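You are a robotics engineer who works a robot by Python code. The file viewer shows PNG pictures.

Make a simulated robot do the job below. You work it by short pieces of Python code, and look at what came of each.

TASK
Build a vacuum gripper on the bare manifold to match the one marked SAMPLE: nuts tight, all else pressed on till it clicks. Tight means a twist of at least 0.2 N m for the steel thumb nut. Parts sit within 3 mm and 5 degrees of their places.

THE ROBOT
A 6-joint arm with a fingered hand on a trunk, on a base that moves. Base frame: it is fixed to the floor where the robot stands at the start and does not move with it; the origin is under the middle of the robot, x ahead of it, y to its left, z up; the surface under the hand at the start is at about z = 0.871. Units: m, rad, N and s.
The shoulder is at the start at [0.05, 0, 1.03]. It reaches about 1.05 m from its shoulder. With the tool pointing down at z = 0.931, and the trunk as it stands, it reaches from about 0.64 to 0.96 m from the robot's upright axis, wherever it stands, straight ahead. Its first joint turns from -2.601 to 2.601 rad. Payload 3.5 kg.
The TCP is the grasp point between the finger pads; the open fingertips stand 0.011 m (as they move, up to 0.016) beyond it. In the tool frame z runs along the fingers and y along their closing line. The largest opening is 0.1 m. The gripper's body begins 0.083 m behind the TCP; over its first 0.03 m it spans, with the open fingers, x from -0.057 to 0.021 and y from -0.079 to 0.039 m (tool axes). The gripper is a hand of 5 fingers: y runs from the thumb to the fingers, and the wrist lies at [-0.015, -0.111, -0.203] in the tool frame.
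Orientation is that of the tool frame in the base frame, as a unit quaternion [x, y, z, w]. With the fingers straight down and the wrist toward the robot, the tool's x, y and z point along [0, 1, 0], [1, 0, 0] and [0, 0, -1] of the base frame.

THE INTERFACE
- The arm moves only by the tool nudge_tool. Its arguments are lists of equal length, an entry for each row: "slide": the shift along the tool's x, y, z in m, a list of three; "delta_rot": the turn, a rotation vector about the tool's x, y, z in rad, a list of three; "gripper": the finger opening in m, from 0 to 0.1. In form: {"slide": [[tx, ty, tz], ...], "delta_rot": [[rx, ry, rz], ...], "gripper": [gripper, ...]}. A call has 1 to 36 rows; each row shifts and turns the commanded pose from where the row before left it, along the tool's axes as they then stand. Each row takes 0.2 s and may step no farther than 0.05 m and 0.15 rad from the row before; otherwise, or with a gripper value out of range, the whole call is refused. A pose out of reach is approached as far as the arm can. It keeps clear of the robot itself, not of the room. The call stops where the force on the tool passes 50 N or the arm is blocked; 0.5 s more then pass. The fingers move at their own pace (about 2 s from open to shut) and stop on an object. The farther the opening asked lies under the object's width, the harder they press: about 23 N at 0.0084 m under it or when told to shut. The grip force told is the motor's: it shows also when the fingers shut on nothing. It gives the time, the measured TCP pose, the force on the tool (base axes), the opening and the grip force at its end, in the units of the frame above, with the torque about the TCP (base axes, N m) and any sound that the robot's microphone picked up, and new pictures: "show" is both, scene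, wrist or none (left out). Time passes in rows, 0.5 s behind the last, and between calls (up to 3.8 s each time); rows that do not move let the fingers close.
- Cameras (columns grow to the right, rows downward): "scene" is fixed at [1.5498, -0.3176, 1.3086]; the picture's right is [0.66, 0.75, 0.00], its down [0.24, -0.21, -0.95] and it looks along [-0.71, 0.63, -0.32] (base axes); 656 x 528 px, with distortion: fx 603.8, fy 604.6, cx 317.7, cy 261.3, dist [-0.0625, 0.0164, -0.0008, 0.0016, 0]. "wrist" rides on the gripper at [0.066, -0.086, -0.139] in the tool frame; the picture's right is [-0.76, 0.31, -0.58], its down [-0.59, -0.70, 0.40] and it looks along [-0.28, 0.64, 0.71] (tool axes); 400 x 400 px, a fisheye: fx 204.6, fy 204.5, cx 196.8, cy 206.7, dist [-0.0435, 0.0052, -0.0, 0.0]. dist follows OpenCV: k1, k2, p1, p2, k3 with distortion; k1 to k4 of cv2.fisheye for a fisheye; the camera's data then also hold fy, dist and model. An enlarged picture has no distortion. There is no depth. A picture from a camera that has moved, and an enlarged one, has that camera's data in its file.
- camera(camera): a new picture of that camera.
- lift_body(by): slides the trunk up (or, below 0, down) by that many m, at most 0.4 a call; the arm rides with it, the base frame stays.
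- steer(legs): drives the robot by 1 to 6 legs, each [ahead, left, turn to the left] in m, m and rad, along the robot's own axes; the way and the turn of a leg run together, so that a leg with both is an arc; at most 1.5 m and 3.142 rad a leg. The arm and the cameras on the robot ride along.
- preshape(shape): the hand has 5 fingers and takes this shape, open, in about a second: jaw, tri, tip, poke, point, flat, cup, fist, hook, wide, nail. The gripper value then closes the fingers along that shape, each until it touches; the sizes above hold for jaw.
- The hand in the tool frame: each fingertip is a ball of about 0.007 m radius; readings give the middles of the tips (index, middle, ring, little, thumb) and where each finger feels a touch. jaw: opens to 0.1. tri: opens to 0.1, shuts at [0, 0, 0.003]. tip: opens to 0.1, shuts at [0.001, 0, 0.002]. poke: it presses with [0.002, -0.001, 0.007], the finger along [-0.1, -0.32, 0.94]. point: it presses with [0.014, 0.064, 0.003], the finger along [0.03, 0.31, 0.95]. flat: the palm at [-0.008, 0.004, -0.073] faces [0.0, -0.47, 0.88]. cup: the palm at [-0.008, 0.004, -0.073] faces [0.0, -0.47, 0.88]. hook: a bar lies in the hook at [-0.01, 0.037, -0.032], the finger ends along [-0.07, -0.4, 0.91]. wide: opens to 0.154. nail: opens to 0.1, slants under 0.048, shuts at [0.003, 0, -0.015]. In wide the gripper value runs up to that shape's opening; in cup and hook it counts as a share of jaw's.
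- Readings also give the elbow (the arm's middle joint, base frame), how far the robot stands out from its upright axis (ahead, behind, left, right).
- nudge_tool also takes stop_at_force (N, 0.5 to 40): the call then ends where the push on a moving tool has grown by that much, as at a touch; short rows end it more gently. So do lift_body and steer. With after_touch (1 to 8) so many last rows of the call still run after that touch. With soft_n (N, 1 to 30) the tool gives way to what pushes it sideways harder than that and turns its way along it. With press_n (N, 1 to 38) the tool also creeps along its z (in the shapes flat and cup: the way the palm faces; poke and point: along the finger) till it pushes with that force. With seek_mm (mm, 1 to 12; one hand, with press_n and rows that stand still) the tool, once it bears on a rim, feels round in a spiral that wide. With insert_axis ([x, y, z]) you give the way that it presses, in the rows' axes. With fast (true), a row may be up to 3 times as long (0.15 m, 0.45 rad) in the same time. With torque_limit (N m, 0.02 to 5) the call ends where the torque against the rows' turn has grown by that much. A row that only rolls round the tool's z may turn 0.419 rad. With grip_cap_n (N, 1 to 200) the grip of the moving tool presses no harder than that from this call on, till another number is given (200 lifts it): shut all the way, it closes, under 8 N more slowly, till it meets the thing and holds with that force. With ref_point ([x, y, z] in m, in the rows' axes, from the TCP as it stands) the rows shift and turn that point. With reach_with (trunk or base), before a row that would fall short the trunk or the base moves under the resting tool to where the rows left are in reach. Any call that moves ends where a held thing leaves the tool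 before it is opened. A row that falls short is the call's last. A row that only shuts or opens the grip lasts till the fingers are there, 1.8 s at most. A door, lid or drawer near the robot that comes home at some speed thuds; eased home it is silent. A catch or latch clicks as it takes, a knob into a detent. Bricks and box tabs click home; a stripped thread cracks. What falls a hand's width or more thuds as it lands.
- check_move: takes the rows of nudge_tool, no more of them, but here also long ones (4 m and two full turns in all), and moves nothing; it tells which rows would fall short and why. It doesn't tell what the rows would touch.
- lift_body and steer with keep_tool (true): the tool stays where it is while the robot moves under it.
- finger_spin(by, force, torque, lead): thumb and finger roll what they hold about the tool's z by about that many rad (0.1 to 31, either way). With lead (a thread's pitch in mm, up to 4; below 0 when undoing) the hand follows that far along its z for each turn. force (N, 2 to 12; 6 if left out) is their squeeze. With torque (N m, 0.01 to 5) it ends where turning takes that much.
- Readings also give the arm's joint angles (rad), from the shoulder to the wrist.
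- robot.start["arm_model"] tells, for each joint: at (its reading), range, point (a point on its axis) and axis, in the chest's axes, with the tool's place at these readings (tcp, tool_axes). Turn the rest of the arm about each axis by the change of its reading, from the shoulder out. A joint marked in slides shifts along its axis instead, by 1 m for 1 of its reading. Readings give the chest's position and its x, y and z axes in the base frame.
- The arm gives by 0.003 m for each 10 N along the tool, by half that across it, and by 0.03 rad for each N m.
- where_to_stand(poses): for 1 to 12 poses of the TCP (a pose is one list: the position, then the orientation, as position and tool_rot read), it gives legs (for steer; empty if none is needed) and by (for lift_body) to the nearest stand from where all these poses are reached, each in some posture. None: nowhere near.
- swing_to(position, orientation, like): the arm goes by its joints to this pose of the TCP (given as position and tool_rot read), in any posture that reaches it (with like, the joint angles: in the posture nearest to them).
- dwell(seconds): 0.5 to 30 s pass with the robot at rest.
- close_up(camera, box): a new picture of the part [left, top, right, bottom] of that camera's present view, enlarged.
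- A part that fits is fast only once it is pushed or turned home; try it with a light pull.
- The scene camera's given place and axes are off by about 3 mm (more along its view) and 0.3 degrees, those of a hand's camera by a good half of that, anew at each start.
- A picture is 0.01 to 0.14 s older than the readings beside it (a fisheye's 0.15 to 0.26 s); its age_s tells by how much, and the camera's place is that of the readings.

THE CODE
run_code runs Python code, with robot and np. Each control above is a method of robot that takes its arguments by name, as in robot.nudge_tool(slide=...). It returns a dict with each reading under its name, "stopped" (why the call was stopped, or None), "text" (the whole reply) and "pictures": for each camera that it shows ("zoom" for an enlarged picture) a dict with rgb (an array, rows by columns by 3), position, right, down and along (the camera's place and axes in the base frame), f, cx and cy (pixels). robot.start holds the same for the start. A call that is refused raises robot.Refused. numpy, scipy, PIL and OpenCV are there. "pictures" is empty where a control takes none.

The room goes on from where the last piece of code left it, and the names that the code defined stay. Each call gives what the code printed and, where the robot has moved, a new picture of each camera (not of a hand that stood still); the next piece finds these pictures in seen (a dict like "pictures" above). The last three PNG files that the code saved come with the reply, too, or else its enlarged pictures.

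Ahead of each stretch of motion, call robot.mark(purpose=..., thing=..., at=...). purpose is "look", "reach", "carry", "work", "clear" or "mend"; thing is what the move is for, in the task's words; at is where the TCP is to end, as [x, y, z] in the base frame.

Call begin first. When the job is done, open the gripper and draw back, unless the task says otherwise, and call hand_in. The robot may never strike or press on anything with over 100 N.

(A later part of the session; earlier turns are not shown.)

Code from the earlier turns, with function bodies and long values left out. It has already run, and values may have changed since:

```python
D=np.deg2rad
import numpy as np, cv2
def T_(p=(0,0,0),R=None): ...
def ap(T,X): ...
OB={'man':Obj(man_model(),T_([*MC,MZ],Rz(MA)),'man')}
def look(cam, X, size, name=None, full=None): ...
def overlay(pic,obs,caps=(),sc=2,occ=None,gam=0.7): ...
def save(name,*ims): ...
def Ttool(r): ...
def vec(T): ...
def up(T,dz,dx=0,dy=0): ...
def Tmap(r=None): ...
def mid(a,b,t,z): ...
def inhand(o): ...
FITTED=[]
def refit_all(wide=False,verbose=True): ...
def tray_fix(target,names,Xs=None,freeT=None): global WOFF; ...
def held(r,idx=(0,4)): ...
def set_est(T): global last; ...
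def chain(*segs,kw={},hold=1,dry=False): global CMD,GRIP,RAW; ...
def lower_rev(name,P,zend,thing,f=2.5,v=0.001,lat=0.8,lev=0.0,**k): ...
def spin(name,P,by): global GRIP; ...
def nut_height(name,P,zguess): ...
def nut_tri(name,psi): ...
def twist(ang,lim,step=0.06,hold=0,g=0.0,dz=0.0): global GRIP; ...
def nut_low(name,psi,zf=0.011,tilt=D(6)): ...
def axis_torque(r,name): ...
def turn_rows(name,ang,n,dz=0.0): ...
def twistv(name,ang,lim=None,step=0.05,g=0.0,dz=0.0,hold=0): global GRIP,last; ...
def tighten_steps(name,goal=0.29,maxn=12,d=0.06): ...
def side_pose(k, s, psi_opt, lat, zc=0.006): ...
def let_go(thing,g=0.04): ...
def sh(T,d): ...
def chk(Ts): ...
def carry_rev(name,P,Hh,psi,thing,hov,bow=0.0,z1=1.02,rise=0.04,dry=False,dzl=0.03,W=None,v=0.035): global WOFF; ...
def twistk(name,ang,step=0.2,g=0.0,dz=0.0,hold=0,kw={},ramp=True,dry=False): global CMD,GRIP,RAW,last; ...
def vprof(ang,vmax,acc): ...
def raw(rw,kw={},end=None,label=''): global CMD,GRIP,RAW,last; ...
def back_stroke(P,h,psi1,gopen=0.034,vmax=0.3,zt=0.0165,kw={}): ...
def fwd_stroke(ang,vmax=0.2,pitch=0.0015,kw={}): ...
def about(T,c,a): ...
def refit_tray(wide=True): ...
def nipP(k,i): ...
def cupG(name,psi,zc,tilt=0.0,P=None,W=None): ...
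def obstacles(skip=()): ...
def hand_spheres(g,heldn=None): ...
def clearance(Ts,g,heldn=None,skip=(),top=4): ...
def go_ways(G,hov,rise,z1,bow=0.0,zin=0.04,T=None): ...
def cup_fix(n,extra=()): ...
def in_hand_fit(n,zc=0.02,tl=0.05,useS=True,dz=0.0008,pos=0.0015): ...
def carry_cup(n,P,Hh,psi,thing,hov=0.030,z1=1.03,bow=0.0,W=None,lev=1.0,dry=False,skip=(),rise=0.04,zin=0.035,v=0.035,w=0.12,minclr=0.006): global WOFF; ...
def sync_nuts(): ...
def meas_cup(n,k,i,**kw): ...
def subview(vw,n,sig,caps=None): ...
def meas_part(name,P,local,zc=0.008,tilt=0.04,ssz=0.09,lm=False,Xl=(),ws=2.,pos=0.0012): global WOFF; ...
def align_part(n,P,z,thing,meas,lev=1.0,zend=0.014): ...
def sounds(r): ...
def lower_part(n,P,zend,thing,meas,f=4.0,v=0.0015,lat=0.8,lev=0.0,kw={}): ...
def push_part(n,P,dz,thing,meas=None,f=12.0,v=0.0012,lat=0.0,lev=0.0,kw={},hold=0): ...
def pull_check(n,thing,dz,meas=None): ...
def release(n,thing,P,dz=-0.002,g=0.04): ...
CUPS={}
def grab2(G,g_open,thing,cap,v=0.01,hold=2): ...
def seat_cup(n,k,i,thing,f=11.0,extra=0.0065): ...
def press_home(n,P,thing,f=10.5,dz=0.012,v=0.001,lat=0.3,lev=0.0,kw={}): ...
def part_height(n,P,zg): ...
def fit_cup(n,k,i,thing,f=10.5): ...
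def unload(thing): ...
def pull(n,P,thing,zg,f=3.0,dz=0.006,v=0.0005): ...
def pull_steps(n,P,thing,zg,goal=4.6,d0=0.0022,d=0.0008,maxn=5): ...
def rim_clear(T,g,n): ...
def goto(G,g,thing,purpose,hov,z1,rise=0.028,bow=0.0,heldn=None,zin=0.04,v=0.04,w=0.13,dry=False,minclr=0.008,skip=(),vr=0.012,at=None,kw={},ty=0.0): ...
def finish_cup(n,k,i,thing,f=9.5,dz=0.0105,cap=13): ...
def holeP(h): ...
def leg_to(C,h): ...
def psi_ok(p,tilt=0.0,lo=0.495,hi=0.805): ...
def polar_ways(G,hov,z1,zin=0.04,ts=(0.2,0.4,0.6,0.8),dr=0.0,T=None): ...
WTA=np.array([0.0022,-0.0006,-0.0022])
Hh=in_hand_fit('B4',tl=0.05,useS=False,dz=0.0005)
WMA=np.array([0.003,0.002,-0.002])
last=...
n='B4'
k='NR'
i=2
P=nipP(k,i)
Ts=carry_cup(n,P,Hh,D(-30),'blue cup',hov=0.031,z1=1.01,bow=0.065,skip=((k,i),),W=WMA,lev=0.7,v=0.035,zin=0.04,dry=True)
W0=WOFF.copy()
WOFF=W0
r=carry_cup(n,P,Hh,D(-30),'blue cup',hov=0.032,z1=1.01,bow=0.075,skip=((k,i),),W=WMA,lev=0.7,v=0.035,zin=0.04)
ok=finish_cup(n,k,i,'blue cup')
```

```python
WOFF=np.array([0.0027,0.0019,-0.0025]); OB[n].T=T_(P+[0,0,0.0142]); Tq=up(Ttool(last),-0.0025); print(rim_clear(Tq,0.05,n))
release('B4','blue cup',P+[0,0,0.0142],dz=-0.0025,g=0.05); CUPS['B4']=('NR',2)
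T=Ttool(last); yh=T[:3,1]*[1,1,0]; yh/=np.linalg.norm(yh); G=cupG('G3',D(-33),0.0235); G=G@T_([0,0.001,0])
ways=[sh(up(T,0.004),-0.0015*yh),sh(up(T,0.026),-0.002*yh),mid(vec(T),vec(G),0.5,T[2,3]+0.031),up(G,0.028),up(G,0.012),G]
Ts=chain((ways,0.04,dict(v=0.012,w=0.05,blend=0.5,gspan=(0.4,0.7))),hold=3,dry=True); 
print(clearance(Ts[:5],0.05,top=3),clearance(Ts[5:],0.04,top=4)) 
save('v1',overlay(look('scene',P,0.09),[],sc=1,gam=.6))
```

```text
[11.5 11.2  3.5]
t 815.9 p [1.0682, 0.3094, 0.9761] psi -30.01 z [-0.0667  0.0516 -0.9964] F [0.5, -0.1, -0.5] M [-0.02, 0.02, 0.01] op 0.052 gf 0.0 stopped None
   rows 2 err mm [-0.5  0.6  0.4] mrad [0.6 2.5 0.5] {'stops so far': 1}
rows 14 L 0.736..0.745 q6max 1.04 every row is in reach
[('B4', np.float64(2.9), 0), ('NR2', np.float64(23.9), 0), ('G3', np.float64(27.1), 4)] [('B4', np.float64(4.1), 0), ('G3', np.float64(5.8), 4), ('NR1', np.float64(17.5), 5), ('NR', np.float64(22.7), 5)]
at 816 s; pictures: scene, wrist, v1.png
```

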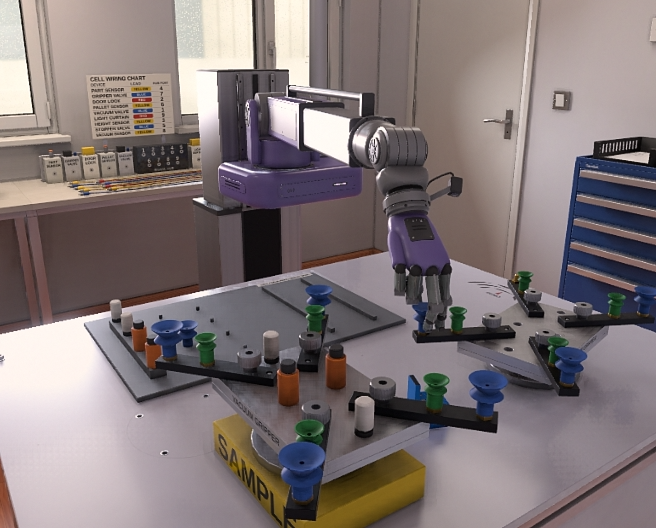

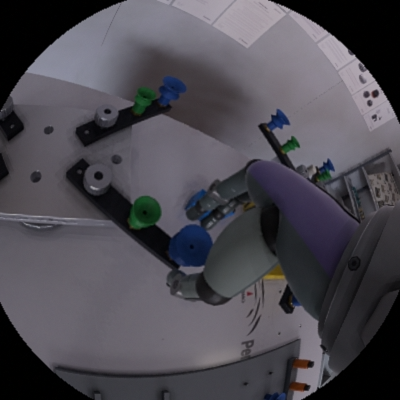

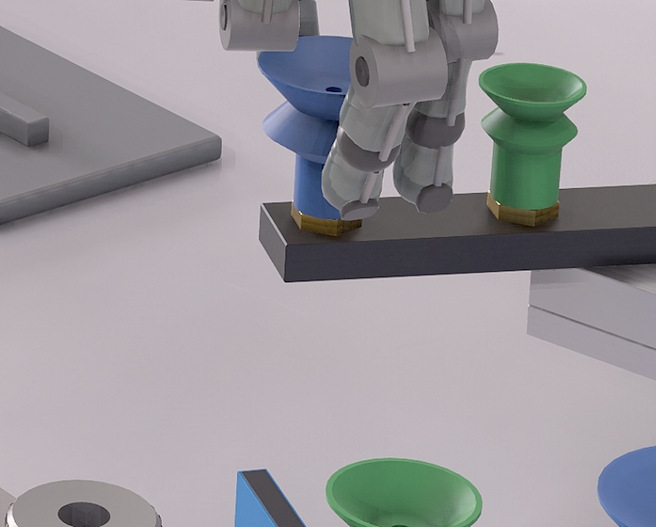

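```python
T=Ttool(last); G=cupG('G3',D(-33),0.0238)@T_([0,0.001,0])
ways=[sh(mid(vec(T),vec(G),0.12,T[2,3]+0.001),-0.0012*yh),sh(mid(vec(T),vec(G),0.55,T[2,3]+0.001),-0.0012*yh),G]
Ts=chain((ways,0.046,dict(v=0.01,w=0.03,blend=0.4,gspan=(0.7,1.0))),hold=2,dry=True); cl=clearance(Ts,0.049,top=4); print(cl)
assert cl[0][1]>2.5
robot.mark(purpose='reach',thing='green cup',at=[float(x) for x in G[:3,3]])
r=chain((ways,0.046,dict(v=0.01,w=0.03,blend=0.4,gspan=(0.7,1.0))),hold=1,kw=dict(stop_at_force=4))
if not r['stopped']:
    r=chain(([G],0.0,dict(minrows=1)),hold=2,kw=dict(grip_cap_n=11)); print(held(r,(0,1,4)),r['fingertips'])
    P1=nipP('NR',1); z=part_height('G3',P1,0.0142)
    if held(r,(0,1,4)):
        last['stopped']=True
        ok=pull_steps('G3',P1,'green cup',0.0142,d0=0.0022); print(ok)
```

```text
rows 9 L 0.736..0.744 q6max 1.01 every row is in reach
[('B4', np.float64(2.3), 0), ('G3', np.float64(10.3), 6), ('NR1', np.float64(21.5), 6), ('NR2', np.float64(22.4), 0)]
Traceback (most recent call last):
  File "code203", line 4, in <module>
    assert cl[0][1]>2.5
           ^^^^^^^^^^^^
AssertionError
at 816 s; pictures: scene, wrist
```

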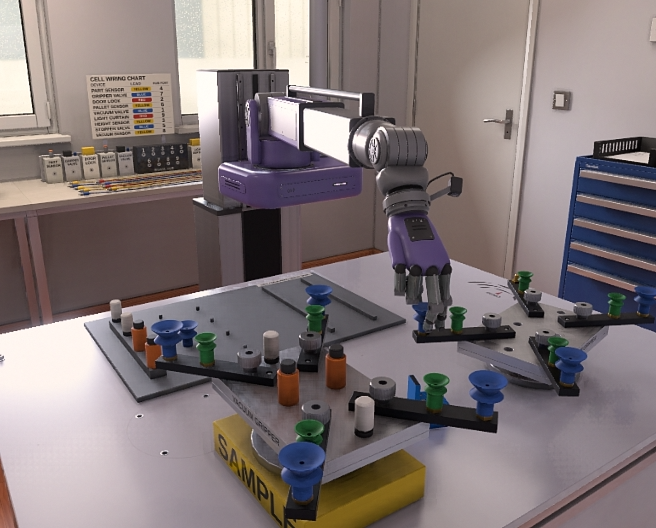

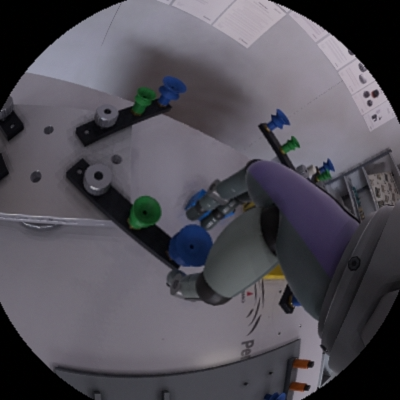

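```python
l0=dict(last); set_est(Ts[2]); cl=clearance(Ts[3:],0.049,top=3); last=l0; print(cl)
assert cl[0][1]>5
robot.mark(purpose='reach',thing='green cup',at=[float(x) for x in G[:3,3]])
r=chain((ways,0.046,dict(v=0.01,w=0.03,blend=0.4,gspan=(0.7,1.0))),hold=1,kw=dict(stop_at_force=4))
if not r['stopped']:
    r=chain(([G],0.0,dict(minrows=1)),hold=2,kw=dict(grip_cap_n=11)); print(held(r,(0,1,4)),r['fingertips'])
    P1=nipP('NR',1); z=part_height('G3',P1,0.0142)
    if held(r,(0,1,4)):
        last['stopped']=True
        ok=pull_steps('G3',P1,'green cup',0.0142,d0=0.0022); print(ok)
```

```text
[('B4', np.float64(9.2), 3), ('G3', np.float64(10.3), 3), ('NR1', np.float64(21.5), 3)]
t 818.7 p [1.0919, 0.3485, 0.9732] psi -32.77 z [-0.0006 -0.0072 -1.    ] F [-0.4, 0.3, -0.2] M [0.01, 0.01, 0.0] op 0.0441 gf 0.1 stopped None
   rows 8 err mm [-2.1 -0.7 -0.1] mrad [-7.2  0.7  4. ] {'stops so far': 1}
t 819.9 p [1.0943, 0.3496, 0.9734] psi -32.77 z [-0.0006 -0.0072 -1.    ] F [-0.2, -0.3, 0.0] M [0.0, 0.01, 0.01] op 0.0239 gf 0.0 stopped None
   rows 3 err mm [0.3 0.4 0.1] mrad [-7.2  0.7  4. ] {'mean force': [0.05, 0.09, -0.2], 'stops so far': 1}
False [[0.0087, 0.0174, 0.0043], [-0.0089, 0.0177, 0.0026], [-0.0244, -0.0168, -0.0412], [-0.0329, -0.0155, -0.0499], [-0.0009, -0.0201, 0.0032]]
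offset [-0.48  0.33 13.77] tilt [-0.3  0.8] [[133, 119]]
at 820 s; pictures: scene, wrist, v1.png
```

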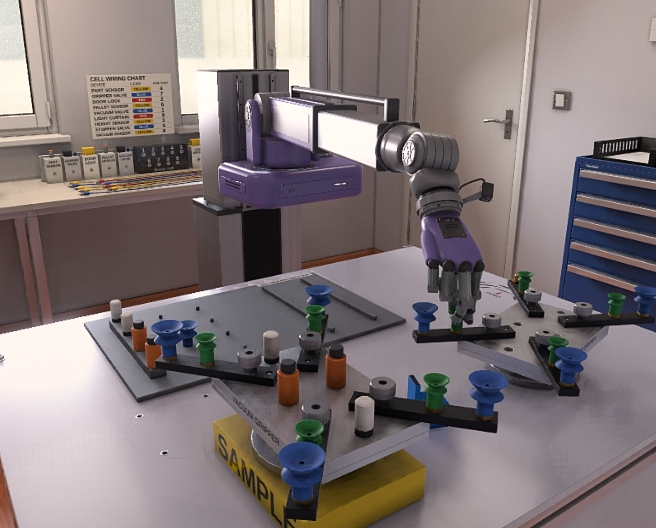

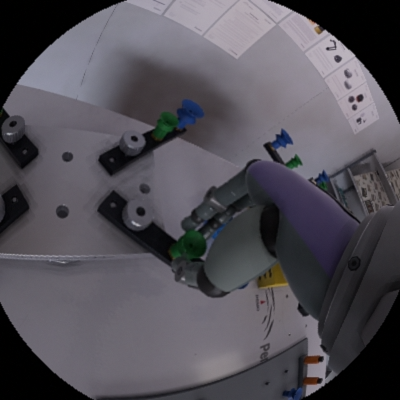

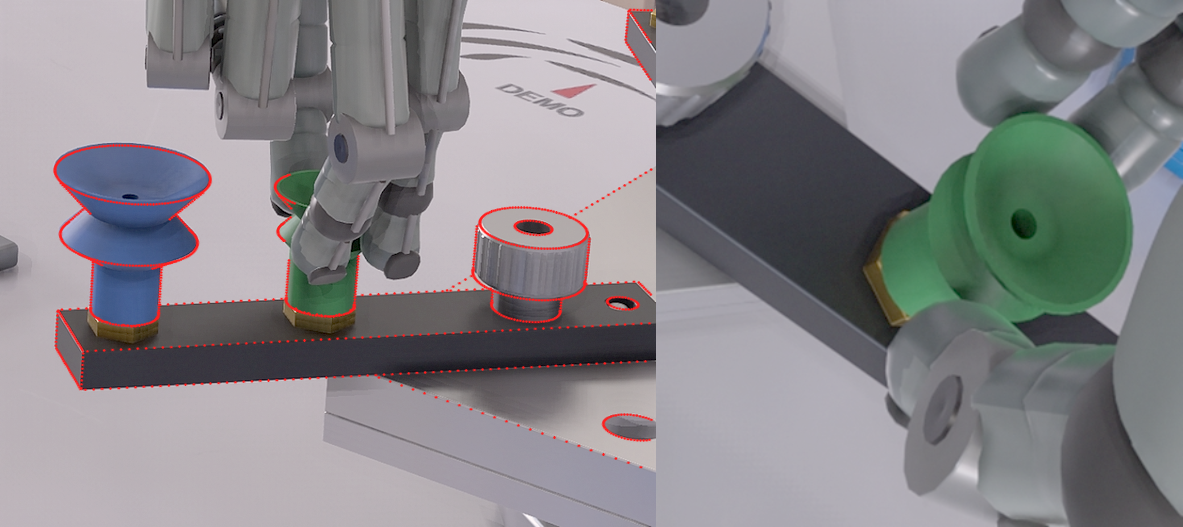

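```python
r=chain(([Ttool(last)],0.0,dict(minrows=1)),hold=2); print(held(r,(0,1,4)),r['fingertips'])
if held(r,(0,1,4)):
    last['stopped']=True
    ok=pull_steps('G3',P1,'green cup',0.0142,d0=0.0022); print(ok)
```

```text
t 821.2 p [1.0945, 0.3498, 0.973] psi -33.28 z [ 0.0035  0.0019 -1.    ] F [0.8, 0.9, -0.5] M [-0.01, 0.03, -0.03] op 0.0189 gf 10.8 stopped None
   rows 3 err mm [ 0.4  0.5 -0.3] mrad [ 3.7 -3.7 -5.9] {'mean force': [-0.03, 0.62, 0.15], 'touch': [[0.006, 0.0097, 0.0028], [-0.007, 0.0106, 0.0033], None, None, [-0.0012, -0.0104, 0.0022]], 'stops so far': 1}
True [[0.0088, 0.0142, 0.0033], [-0.0105, 0.0154, 0.0036], [-0.0226, -0.0197, -0.0489], [-0.0311, -0.0182, -0.0588], [0.0003, -0.0151, 0.0023]]
t 822.4 p [1.0944, 0.3493, 0.9758] psi -33.28 z [ 0.0062  0.0011 -1.    ] F [0.0, -0.5, -0.1] M [0.03, -0.04, -0.02] op 0.0184 gf 11.4 stopped None
   rows 4 err mm [ 0.2 -0.1  0.4] mrad [ 2.  -5.5 -4.4] {'mean force': [0.9, 0.3, -2.21], 'touch': [[0.0059, 0.0098, 0.0023], [-0.0066, 0.0109, 0.0031], None, None, [-0.002, -0.0116, 0.0028]], 'heard': 'pop', 'stops so far': 1}
offset [-0.3  -0.3  14.16] tilt [-0.  -0.1] [[108, 78]]
PULL FAILED -2.21 z 14.16 pop
False
at 822 s; pictures: scene, wrist, v1.png
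```

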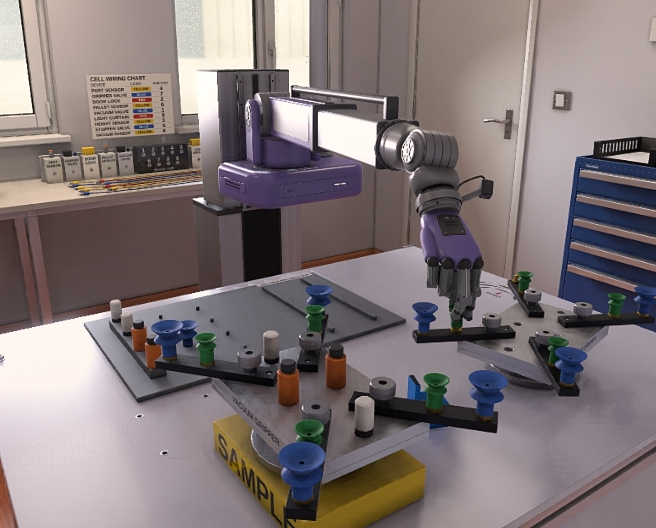

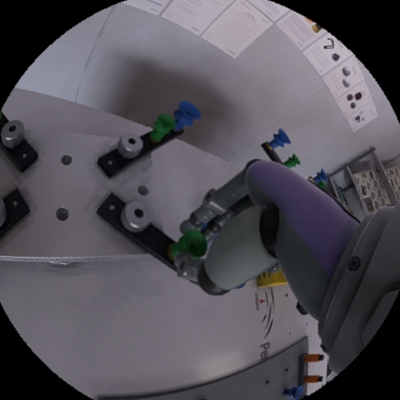

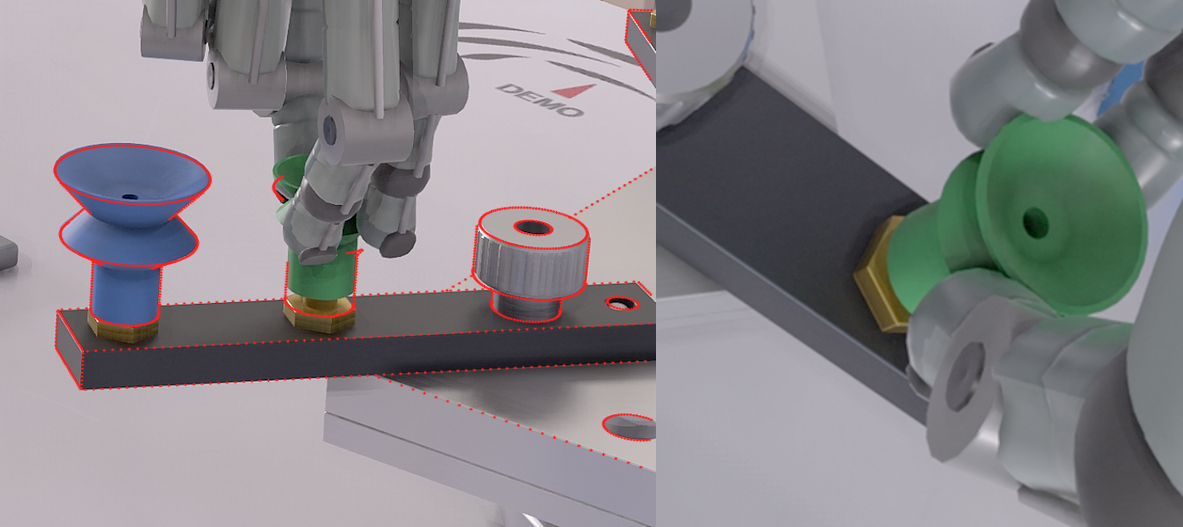

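```python
n='G3'; k='NR'; i=1; P=nipP(k,i); FITTED.remove('G3'); set_est(RAW); OB[n].T=T_(P+[0,0,0.018]); Hh=inhand(OB[n]); print(np.round(Hh[:3,3]*1000,1))
T=up(Ttool(last),0.0075); robot.mark(purpose='mend',thing='green cup',at=[float(x) for x in T[:3,3]])
r=chain(([T],None,dict(v=0.003,ease=False)),hold=2); OB[n].T=Tmap()@Hh
v2,vs=meas_cup(n,k,i,tilt=0.06,pos=0.0015)
```

```text
[-0.7 -1.1 25.3]
t 823.5 p [1.0929, 0.3501, 0.982] psi -33.28 z [ 0.0035  0.0019 -1.    ] F [0.4, 0.3, 0.5] M [-0.02, 0.0, 0.0] op 0.0184 gf 10.7 stopped None
   rows 5 err mm [-1.5  0.8 -1.3] mrad [0.8 2.7 0. ] {'mean force': [-0.37, -0.2, 0.38], 'touch': [[0.0058, 0.0099, 0.0031], [-0.0071, 0.0108, 0.0031], None, None, [-0.0017, -0.0121, 0.0015]], 'stops so far': 1}
cem [  0.4   0.2   0.3 -34.2  -3.   -0. ] inl {'W': '102/111', 'S': '91/96'} lm 1550/2723 loc 108/117 Wg [ 2.1  1.6 -3.7] WOFF [ 2.   1.4 -3.9]
offset mm [-0.55 -0.57 23.91] tilt deg [-0.35 -0.23] in hand [-0.6 -0.5 25.2] [-0.1  0.1]
at 824 s; pictures: scene, wrist, v1.png
```

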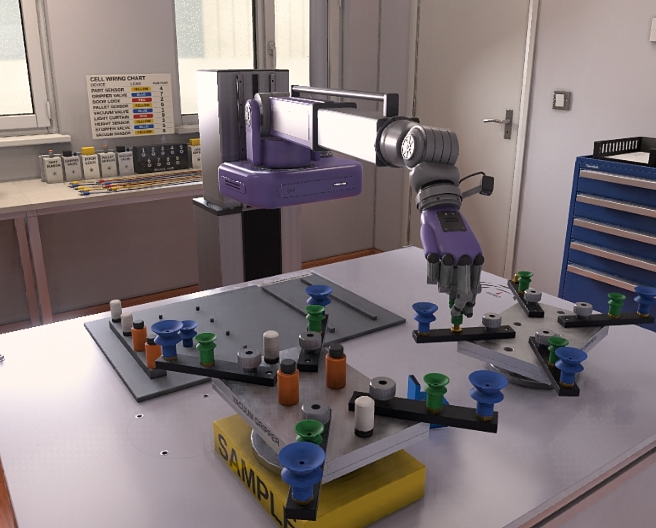

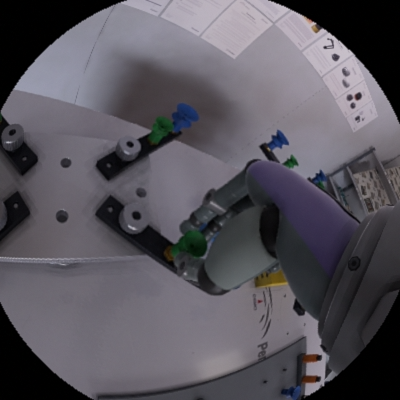

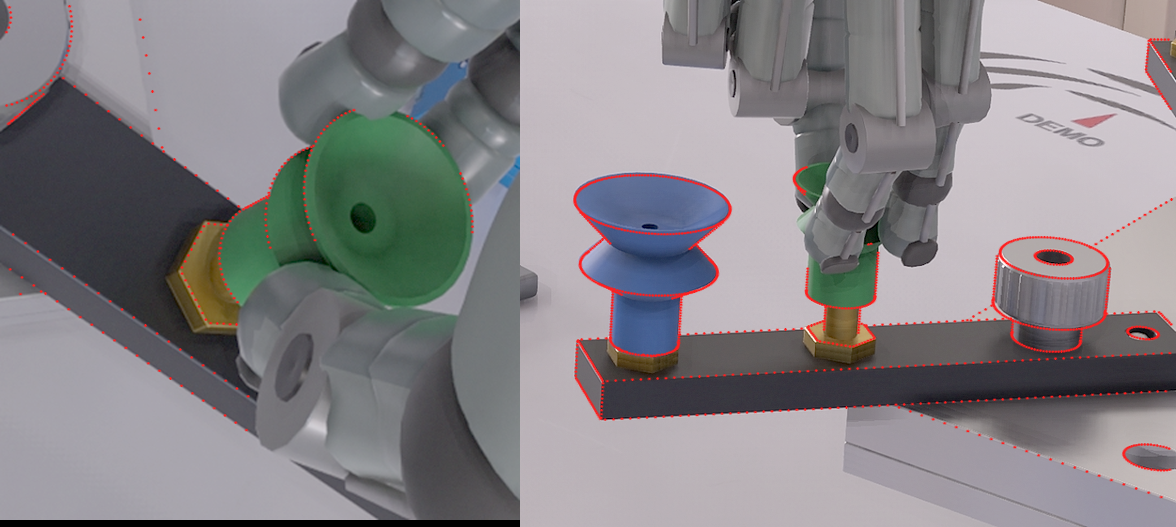

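```python
lower_part(n,P,0.0165,'green cup',lambda:meas_cup(n,k,i,pos=0.0015),f=5.0,v=0.0015,lat=0.6,lev=0.0)
z=OB[n].T[2,3]-P[2]
if z<0.0205:
    r=press_home(n,P,'green cup',f=11,dz=0.011,kw=dict(grip_cap_n=13)); z=part_height(n,P,0.0142)
    if r.get('heard'):
        ok=pull_steps(n,P,'green cup',0.0142,goal=4.8,d0=0.0012+0.0003*max(0,last['ft_force'][2]),d=0.0005,maxn=6); print(ok)
```

```text
t 825.3 p [1.0937, 0.3488, 0.976] psi -33.28 z [ 0.0035  0.0019 -1.    ] F [0.0, 0.2, 0.3] M [0.0, -0.01, -0.01] op 0.0186 gf 11.2 stopped None
   rows 7 err mm [-0.7 -1.   0.4] mrad [0.6 2.  0. ] {'touch': [[0.0058, 0.0099, 0.003], [-0.0072, 0.0112, 0.0028], None, None, [-0.0007, -0.0104, 0.002]], 'stops so far': 1}
[0.0088, 0.0142, 0.0033] [-0.0105, 0.0154, 0.0036] [0.0003, -0.0151, 0.0023]
cem [ 0.4 -0.8 -0.9 -4.9  8.9  0. ] inl {'W': '84/102', 'S': '95/100'} lm 1504/2686 loc 90/96 Wg [ 2.3  1.8 -1.8] WOFF [ 2.1  1.6 -1.9]
offset mm [ 0.24 -0.91 17.58] tilt deg [-0.49 -0.26] in hand [-0.9  0.3 26.2] [-0.3 -0.1]
t 828.0 p [1.0939, 0.3497, 0.9723] psi -33.28 z [ 0.0035  0.0019 -1.    ] F [0.6, -0.1, 3.1] M [0.0, 0.02, 0.01] op 0.0161 gf 12.7 stopped stopped in row 11: the force on the tool changed by as much as was asked; the commanded pose now lies on the row's line, as far along as the tool got
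   rows 12 err mm [-0.2 -0.2  7.6] mrad [0.5 1.5 0. ] {'touch': [[0.0062, 0.0089, 0.0012], [-0.007, 0.01, 0.003], None, None, [-0.0011, -0.0111, 0.0018]], 'heard': 'snap', 'stops so far': 1}
[0.0084, 0.0127, 0.0033] [-0.0091, 0.015, 0.0025] [0.0005, -0.0167, 0.0019] HEARD snap
offset [-0.12 -0.37 14.15] tilt [-0.2  0.5] [[105, 99]]
t 829.0 p [1.0938, 0.3498, 0.9727] psi -33.28 z [ 0.0035  0.0019 -1.    ] F [1.8, -0.2, -1.0] M [-0.01, 0.01, -0.02] op 0.0157 gf 13.2 stopped None
   rows 4 err mm [-0.1  0.1 -1.7] mrad [0.3 1.1 0. ] {'mean force': [1.14, 0.31, -0.86], 'touch': [[0.0058, 0.0096, 0.001], [-0.0073, 0.0111, 0.0036], None, None, [-0.0009, -0.0116, 0.0028]], 'stops so far': 1}
t 829.7 p [1.0937, 0.3496, 0.9728] psi -33.28 z [ 0.0035  0.0019 -1.    ] F [2.5, -0.3, -2.1] M [0.0, 0.04, -0.02] op 0.0151 gf 13.0 stopped None
   rows 3 err mm [-0.2 -0.1 -2.1] mrad [0.3 1.1 0. ] {'mean force': [2.06, -0.03, -1.86], 'touch': [[0.0058, 0.0089, 0.0015], [-0.0062, 0.0108, 0.003], None, None, [-0.0008, -0.0112, 0.0019]], 'stops so far': 1}
t 830.4 p [1.0937, 0.3496, 0.9728] psi -33.28 z [ 0.0035  0.0019 -1.    ] F [2.7, -0.3, -2.8] M [-0.02, -0.01, 0.04] op 0.0151 gf 13.1 stopped None
   rows 3 err mm [-0.2 -0.1 -2.6] mrad [0.3 1.1 0. ] {'mean force': [2.04, -0.34, -2.1], 'touch': [[0.0061, 0.0097, 0.0004], [-0.0058, 0.0105, 0.0033], None, None, [-0.0016, -0.0106, 0.0022]], 'stops so far': 1}
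t 831.1 p [1.0945, 0.3498, 0.9725] psi -33.28 z [ 0.0035  0.0019 -1.    ] F [0.7, -0.2, -4.8] M [0.02, 0.0, -0.04] op 0.0145 gf 13.1 stopped None
   rows 3 err mm [ 0.6  0.1 -3.4] mrad [0.3 1.1 0. ] {'mean force': [1.75, -0.19, -4.45], 'touch': [[0.0063, 0.0098, 0.0011], [-0.0054, 0.0114, 0.0029], None, None, [-0.0013, -0.0108, 0.0024]], 'stops so far': 1}
t 831.8 p [1.0945, 0.3498, 0.9725] psi -33.28 z [ 0.0035  0.0019 -1.    ] F [2.3, 0.3, -4.2] M [0.0, 0.03, 0.0] op 0.0145 gf 13.4 stopped None
   rows 3 err mm [ 0.6  0.1 -3.9] mrad [0.3 1.1 0. ] {'mean force': [1.99, -0.46, -4.74], 'touch': [[0.0063, 0.0106, 0.0004], [-0.006, 0.0107, 0.0029], None, None, [-0.0008, -0.0104, 0.002]], 'stops so far': 1}
t 832.5 p [1.0945, 0.3496, 0.9725] psi -33.28 z [ 0.0035  0.0019 -1.    ] F [2.4, -0.1, -5.3] M [0.0, 0.07, 0.05] op 0.0145 gf 13.1 stopped None
   rows 3 err mm [ 0.6 -0.1 -4.4] mrad [0.3 1.1 0. ] {'mean force': [1.62, 0.38, -5.42], 'touch': [[0.0067, 0.0101, 0.001], [-0.0066, 0.0095, 0.003], None, None, [-0.0002, -0.0118, 0.0019]], 'stops so far': 1}
offset [-0.25 -0.22 14.07] tilt [-0.3  0.6] [[142, 127]]
pull ok -5.42 z 14.07 None
True
at 833 s; pictures: scene, wrist, v1.png
```

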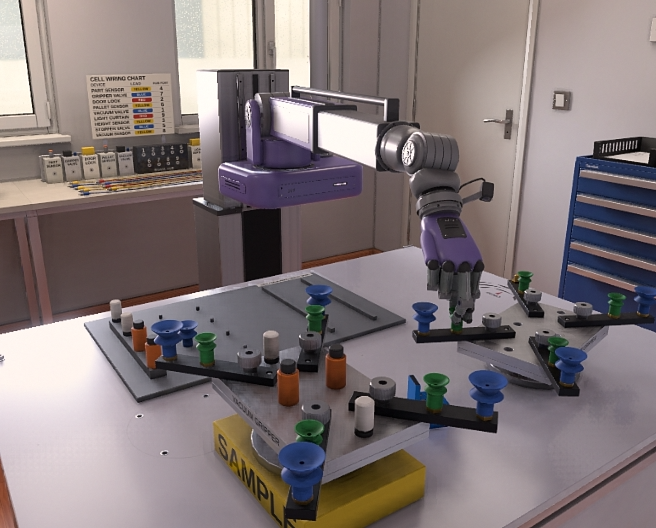

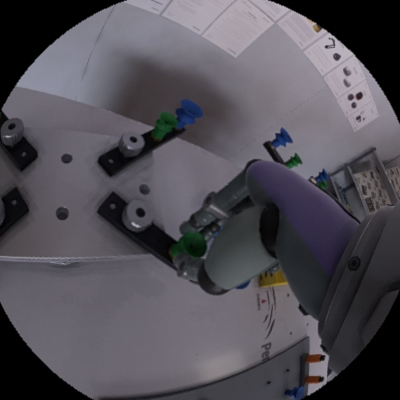

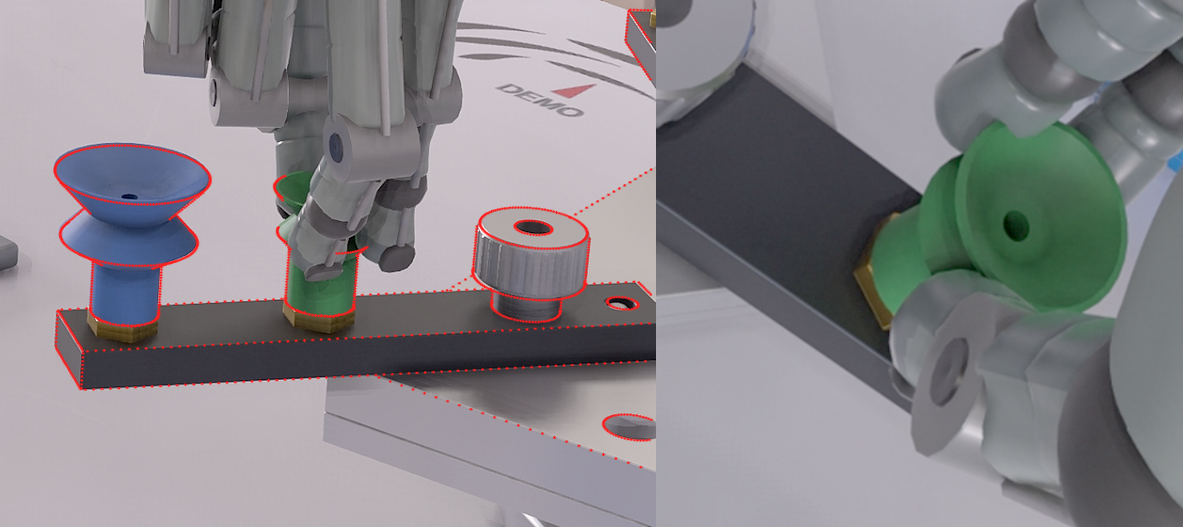

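```python
T=Ttool(last); G=T; robot.mark(purpose='work',thing='green cup',at=[float(x) for x in RAW[:3,3]])
for j in range(5):
    G=up(G,0.0005); r=chain(([G],None,dict(minrows=1,ease=False)),hold=2); set_est(G)
    if r.get('heard') or r['mean force'][2]<-8: break
z=part_height(n,P,0.0142)
```

```text
t 833.2 p [1.093, 0.3489, 0.9761] psi -33.28 z [ 0.0018  0.0009 -1.    ] F [0.0, -0.4, 0.1] M [-0.01, -0.05, -0.03] op 0.015 gf 12.9 stopped None
   rows 3 err mm [-0.9 -0.8 -1.3] mrad [-0.6  2.8  0. ] {'mean force': [0.37, -0.52, 0.14], 'touch': [[0.006, 0.0087, 0.0028], [-0.0055, 0.0096, 0.0039], None, None, [0.0011, -0.0115, 0.0018]], 'heard': 'pop', 'stops so far': 1}
offset [-0.09 -0.08 18.09] tilt [-1.4  0.1] [[111, 102]]
at 833 s; pictures: scene, wrist, v1.png
```

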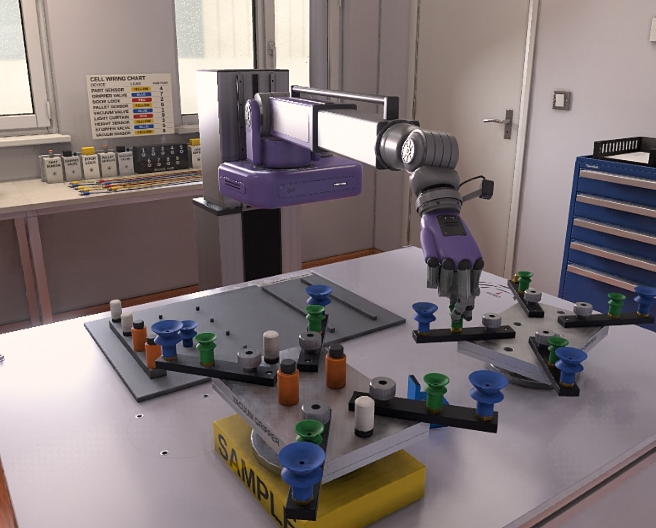

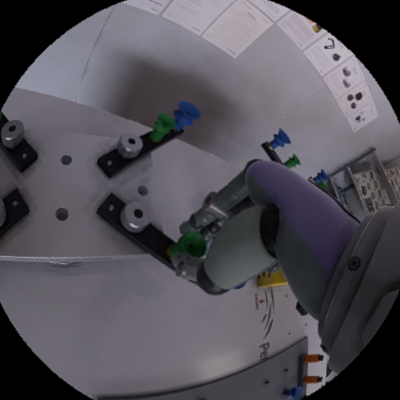

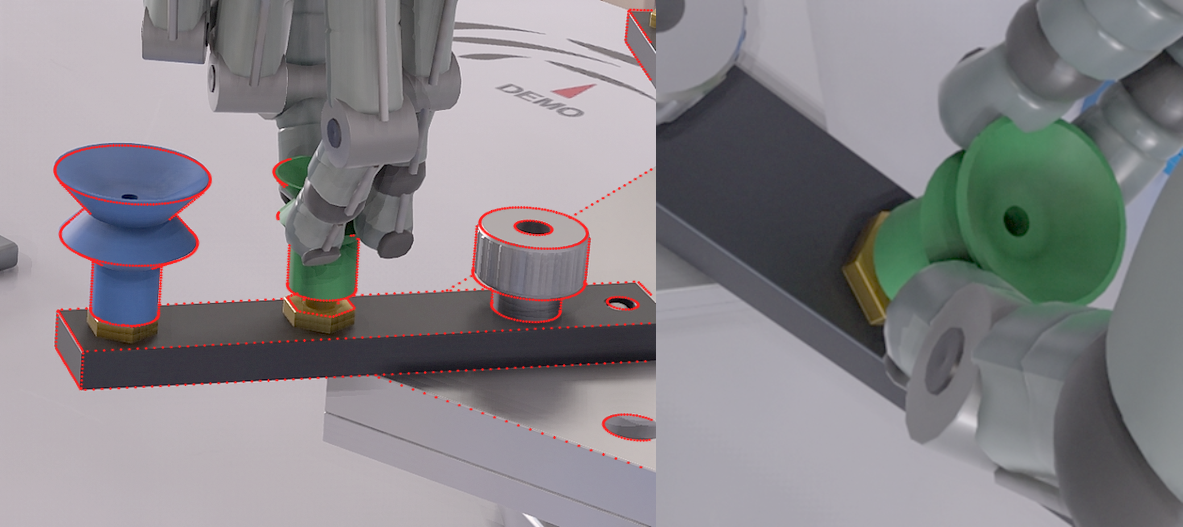

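```python
set_est(RAW); WOFF=np.array([0.0022,0.0016,-0.0026]); Hh=inhand(OB[n]); print(np.round(Hh[:3,3]*1000,1))
T=up(Ttool(last),0.0078); robot.mark(purpose='mend',thing='green cup',at=[float(x) for x in T[:3,3]])
r=chain(([T],None,dict(v=0.003,ease=False)),hold=2); OB[n].T=Tmap()@Hh
v2,vs=meas_cup(n,k,i,tilt=0.05,pos=0.0015)
e=OB[n].T[:3,3]-P
if np.hypot(*e[:2])<0.0018:
    lower_part(n,P,0.0165,'green cup',lambda:meas_cup(n,k,i,pos=0.0015),f=5.0,v=0.0015,lat=0.6,lev=0.3)
    z=OB[n].T[2,3]-P[2]
    if z<0.0205:
        r=press_home(n,P,'green cup',f=10.5,dz=0.011); z=part_height(n,P,0.0142)
        if r.get('heard'):
            ok=pull_steps(n,P,'green cup',0.0142,goal=2.4,d0=0.0010+0.0004*max(0,last['ft_force'][2]),d=0.0005,maxn=5); print(ok)
```

```text
[ 0.8  0.2 25.4]
t 834.3 p [1.0926, 0.3504, 0.9824] psi -33.28 z [ 0.0018  0.0009 -1.    ] F [1.1, -0.8, -0.1] M [0.01, 0.02, -0.03] op 0.0146 gf 13.1 stopped None
   rows 5 err mm [-0.4  1.5 -1.5] mrad [-0.  0. -0.] {'mean force': [0.17, -0.16, -0.13], 'touch': [[0.0063, 0.009, 0.0018], [-0.0061, 0.0098, 0.0029], None, None, [0.0006, -0.0126, 0.002]], 'stops so far': 1}
cem [ -1.4  -0.7  -0.1  -6.8 -18.9   0. ] inl {'W': '86/97', 'S': '108/116'} lm 1509/2748 loc 109/116 Wg [ 3.6  2.6 -3.4] WOFF [ 3.5  2.5 -3.3]
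offset mm [-0.12  0.54 24.35] tilt deg [-1.7   0.13] in hand [-0.3 -0.5 25.9] [-0.7 -1.4]
t 836.0 p [1.0942, 0.3479, 0.9763] psi -33.18 z [-0.0107 -0.0012 -0.9999] F [1.2, -0.3, 0.8] M [-0.02, -0.02, 0.02] op 0.0146 gf 13.0 stopped None
   rows 7 err mm [ 1.  -1.   0.6] mrad [-2.9  3.5  1.8] {'touch': [[0.006, 0.0094, 0.0014], [-0.0058, 0.0101, 0.0025], None, None, [0.0003, -0.0113, 0.002]], 'stops so far': 1}
[0.0084, 0.0127, 0.0033] [-0.0089, 0.0145, 0.003] [0.0009, -0.0171, 0.0036]
cem [ -0.    0.3  -0.8 -57.4 -16.2   0. ] inl {'W': '56/101', 'S': '109/113'} lm 1467/2670 loc 75/80 Wg [ 3.3  2.4 -1.2] WOFF [ 3.2  2.2 -1.2]
offset mm [ 0.32 -0.85 17.81] tilt deg [-1.62  1.89] in hand [-0.6  0.2 26.8] [ 0.5 -2.8]
t 838.8 p [1.0937, 0.349, 0.9719] psi -33.18 z [-0.0107 -0.0012 -0.9999] F [0.6, 0.7, 3.2] M [-0.01, -0.01, -0.01] op 0.0147 gf 13.3 stopped stopped in row 12: the force on the tool changed by as much as was asked; the commanded pose now lies on the row's line, as far along as the tool got
   rows 12 err mm [0.3 0.1 7.1] mrad [-2.2  2.7  1.3] {'touch': [[0.0057, 0.0098, 0.0014], [-0.0053, 0.01, 0.0033], None, None, [-0.0005, -0.0119, 0.0022]], 'heard': 'snap', 'stops so far': 1}
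[0.0086, 0.012, 0.0037] [-0.0089, 0.0145, 0.003] [0.0001, -0.017, 0.003] HEARD snap
offset [-0.14 -0.38 14.21] tilt [-0.1  0.4] [[119, 112]]
t 839.7 p [1.0936, 0.349, 0.9723] psi -33.18 z [-0.0125 -0.0022 -0.9999] F [1.1, 0.9, -1.2] M [-0.01, -0.04, -0.01] op 0.0144 gf 12.9 stopped None
   rows 4 err mm [-0.1  0.  -1.9] mrad [-2.5  3.6  0.9] {'mean force': [1.5, 0.46, -0.8], 'touch': [[0.006, 0.0085, 0.0015], [-0.0063, 0.0104, 0.0032], None, None, [0.0001, -0.0127, 0.0021]], 'stops so far': 1}
t 840.4 p [1.0935, 0.349, 0.9724] psi -33.18 z [-0.0125 -0.0022 -0.9999] F [2.1, -0.4, -2.0] M [0.02, 0.0, 0.01] op 0.0143 gf 13.1 stopped None
   rows 3 err mm [-0.2  0.  -2.3] mrad [-2.5  3.6  0.9] {'mean force': [1.87, -0.52, -2.31], 'touch': [[0.0058, 0.0097, 0.0008], [-0.006, 0.0102, 0.0031], None, None, [0.0004, -0.0125, 0.0032]], 'stops so far': 1}
t 841.1 p [1.0934, 0.3481, 0.9739] psi -33.18 z [-0.0125 -0.0022 -0.9999] F [2.1, 0.3, -3.4] M [0.03, -0.01, -0.02] op 0.0136 gf 13.2 stopped None
   rows 3 err mm [-0.3 -0.9 -1.3] mrad [-2.5  3.6  0.9] {'mean force': [2.08, 0.26, -4.1], 'touch': [[0.0062, 0.0085, 0.0], [-0.0054, 0.011, 0.0029], None, None, [0.0002, -0.0122, 0.002]], 'stops so far': 1}
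offset [ 0.3  -1.04 14.56] tilt [-0.3  0.5] [[137, 127]]
pull ok -4.1 z 14.56 None
True
at 841 s; pictures: scene, wrist, v1.png
```

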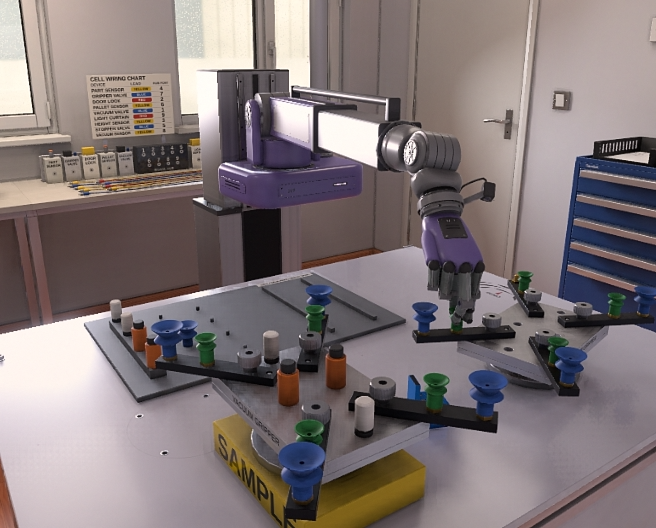

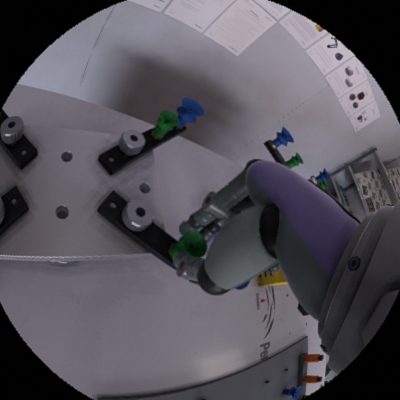

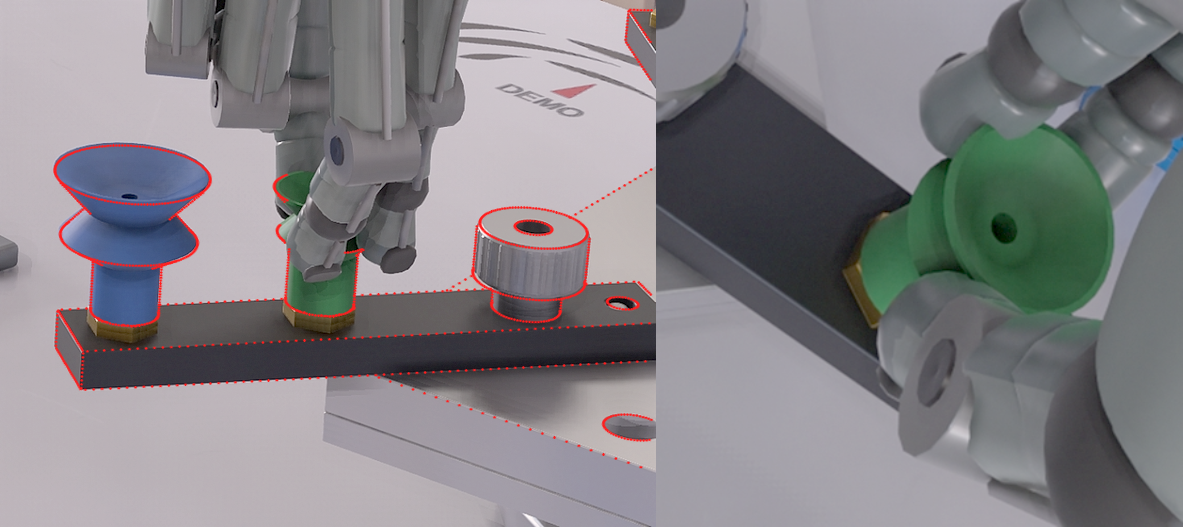

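```python
release('G3','green cup',P+[0,0,0.0142],dz=-0.002,g=0.038); print(last.get('heard'))
refit_all(); z=part_height('G3',nipP('NR',1),0.0142); OB['G3'].T=T_(nipP('NR',1)+[0,0,0.0142])
WOFF=WTA.copy(); TB=D(12); G=cupG('B3',D(-45),0.026,TB)@T_([0,0.002,0])
r=goto(G,0.052,'blue cup','reach',0.031,1.02,rise=0.04,bow=0.075,v=0.04)
v=tray_fix('B3',['B3','V2','V1','S2','S1','R2','R1'],Xs=[ap(OB[k].T,[0,0,0.015]) for k in ('B3','S2','S1','V1')]+[ap(OB['R2'].T,[0.11,0,0.005]),ap(OB['R2'].T,[-0.11,0,0.005]),ap(OB['R1'].T,[0.11,0,0.005])])
print(np.round(ap(inhand(OB['B3']),[0,0,0.026+0.031])*1000,1))
```

```text
t 843.2 p [1.0932, 0.3481, 0.9736] psi -33.18 z [-0.0107 -0.0012 -0.9999] F [0.0, 0.0, -0.3] M [-0.02, -0.03, 0.01] op 0.0384 gf 0.1 stopped None
   rows 2 err mm [-0.5 -0.9  0.4] mrad [-1.5  1.9  0.9] {'stops so far': 1}
None
assembly shift mm [-0.04  0.  ] turn deg -0.02 [1.1604 0.4621 0.93  ]
offset [ 0.33 -0.93 14.66] tilt [-0.2 -0.1] [[157, 149]]
rows 21 L 0.556..0.738 q6max 1.00 every row is in reach [('B3', 11.6, 13), ('B4', 26.4, 2), ('G3', 32.4, 0), ('V1', 34.4, 13)]
t 848.2 p [0.7616, 0.1022, 0.938] psi -44.59 z [ 0.1452 -0.1462 -0.9785] F [-0.6, -0.7, 0.2] M [0.02, 0.0, 0.02] op 0.0511 gf 0.1 stopped None
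   rows 21 err mm [ 1.6 -2.3 -1.5] mrad [-0.1  2.9  6.7] {'mean force': [-0.06, -0.22, -0.02], 'stops so far': 1}
cam [ 0.4  0.2  1.1  8.6 -7.1  2.8] {'B3': '235/253', 'S2': '90/100', 'S1': '200/257'} WOFF [ 1.8 -0.9 -3.5] target in hand [  0.4 -14.4  56.5]
[ 0.4 -2.5  0.7]
at 848 s; pictures: scene, wrist, v1.png
```

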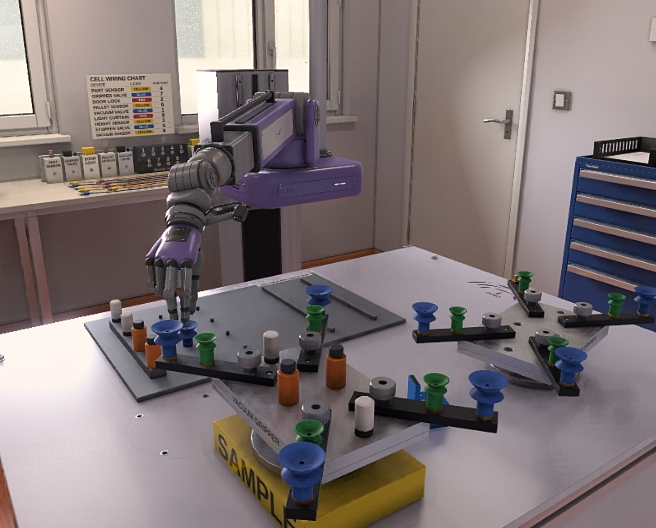

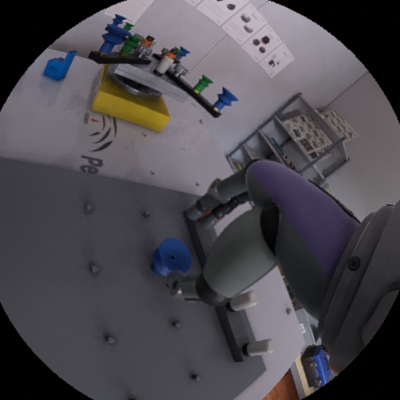

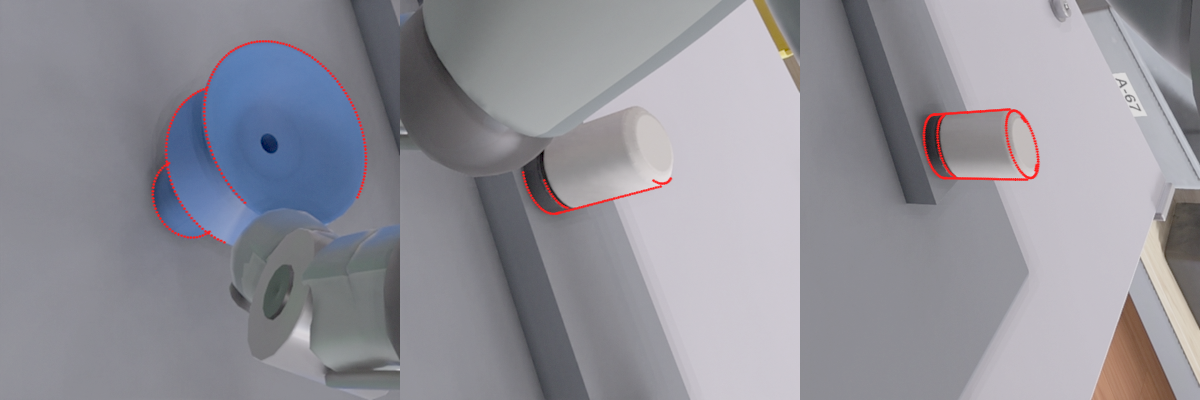

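```python
WOFF=(WOFF+WTA)/2; G=cupG('B3',D(-45),0.026,TB)@T_([0,0.002,0]); cl=clearance([up(G,0.015),G],0.052,top=4); print(cl)
assert min(c[1] for c in cl if c[0]!='B3')>6
r=grab2(G,0.052,'blue cup',10,hold=3); print(held(r,(0,1,4)),r['fingertips'])
Hh=in_hand_fit('B3',tl=0.06,useS=True,dz=0.0006)
```

```text
[('B3', np.float64(4.6), 0), ('V1', np.float64(18.9), 1), ('V2', np.float64(36.1), 1), ('S2', np.float64(39.2), 1)]
t 852.0 p [0.7595, 0.1048, 0.909] psi -44.59 z [ 0.1452 -0.1462 -0.9785] F [0.5, -0.3, -0.1] M [0.02, -0.02, 0.0] op 0.0257 gf 10.1 stopped None
   rows 9 err mm [-0.6  0.2 -0.1] mrad [-0.1  2.9  6.7] {'mean force': [-0.27, 0.03, -0.01], 'touch': [[0.0077, 0.0133, 0.0006], [-0.0071, 0.0137, 0.0033], None, None, [0.0003, -0.018, 0.0029]], 'stops so far': 1}
True [[0.0086, 0.0172, 0.0042], [-0.0094, 0.0186, 0.004], [-0.0232, -0.0202, -0.0519], [-0.0328, -0.0184, -0.0598], [0.0007, -0.024, 0.0032]]
cem [ -1.8   1.5   1.6 -50.6 -97.5   0. ] {'W': '155/162', 'S': '142/198'} in hand [ 1.  -5.4 27.2] [-1.2  4.4] world tilt [-6.2  4.5] z 0.8786
at 852 s; pictures: scene, wrist, v1.png
```

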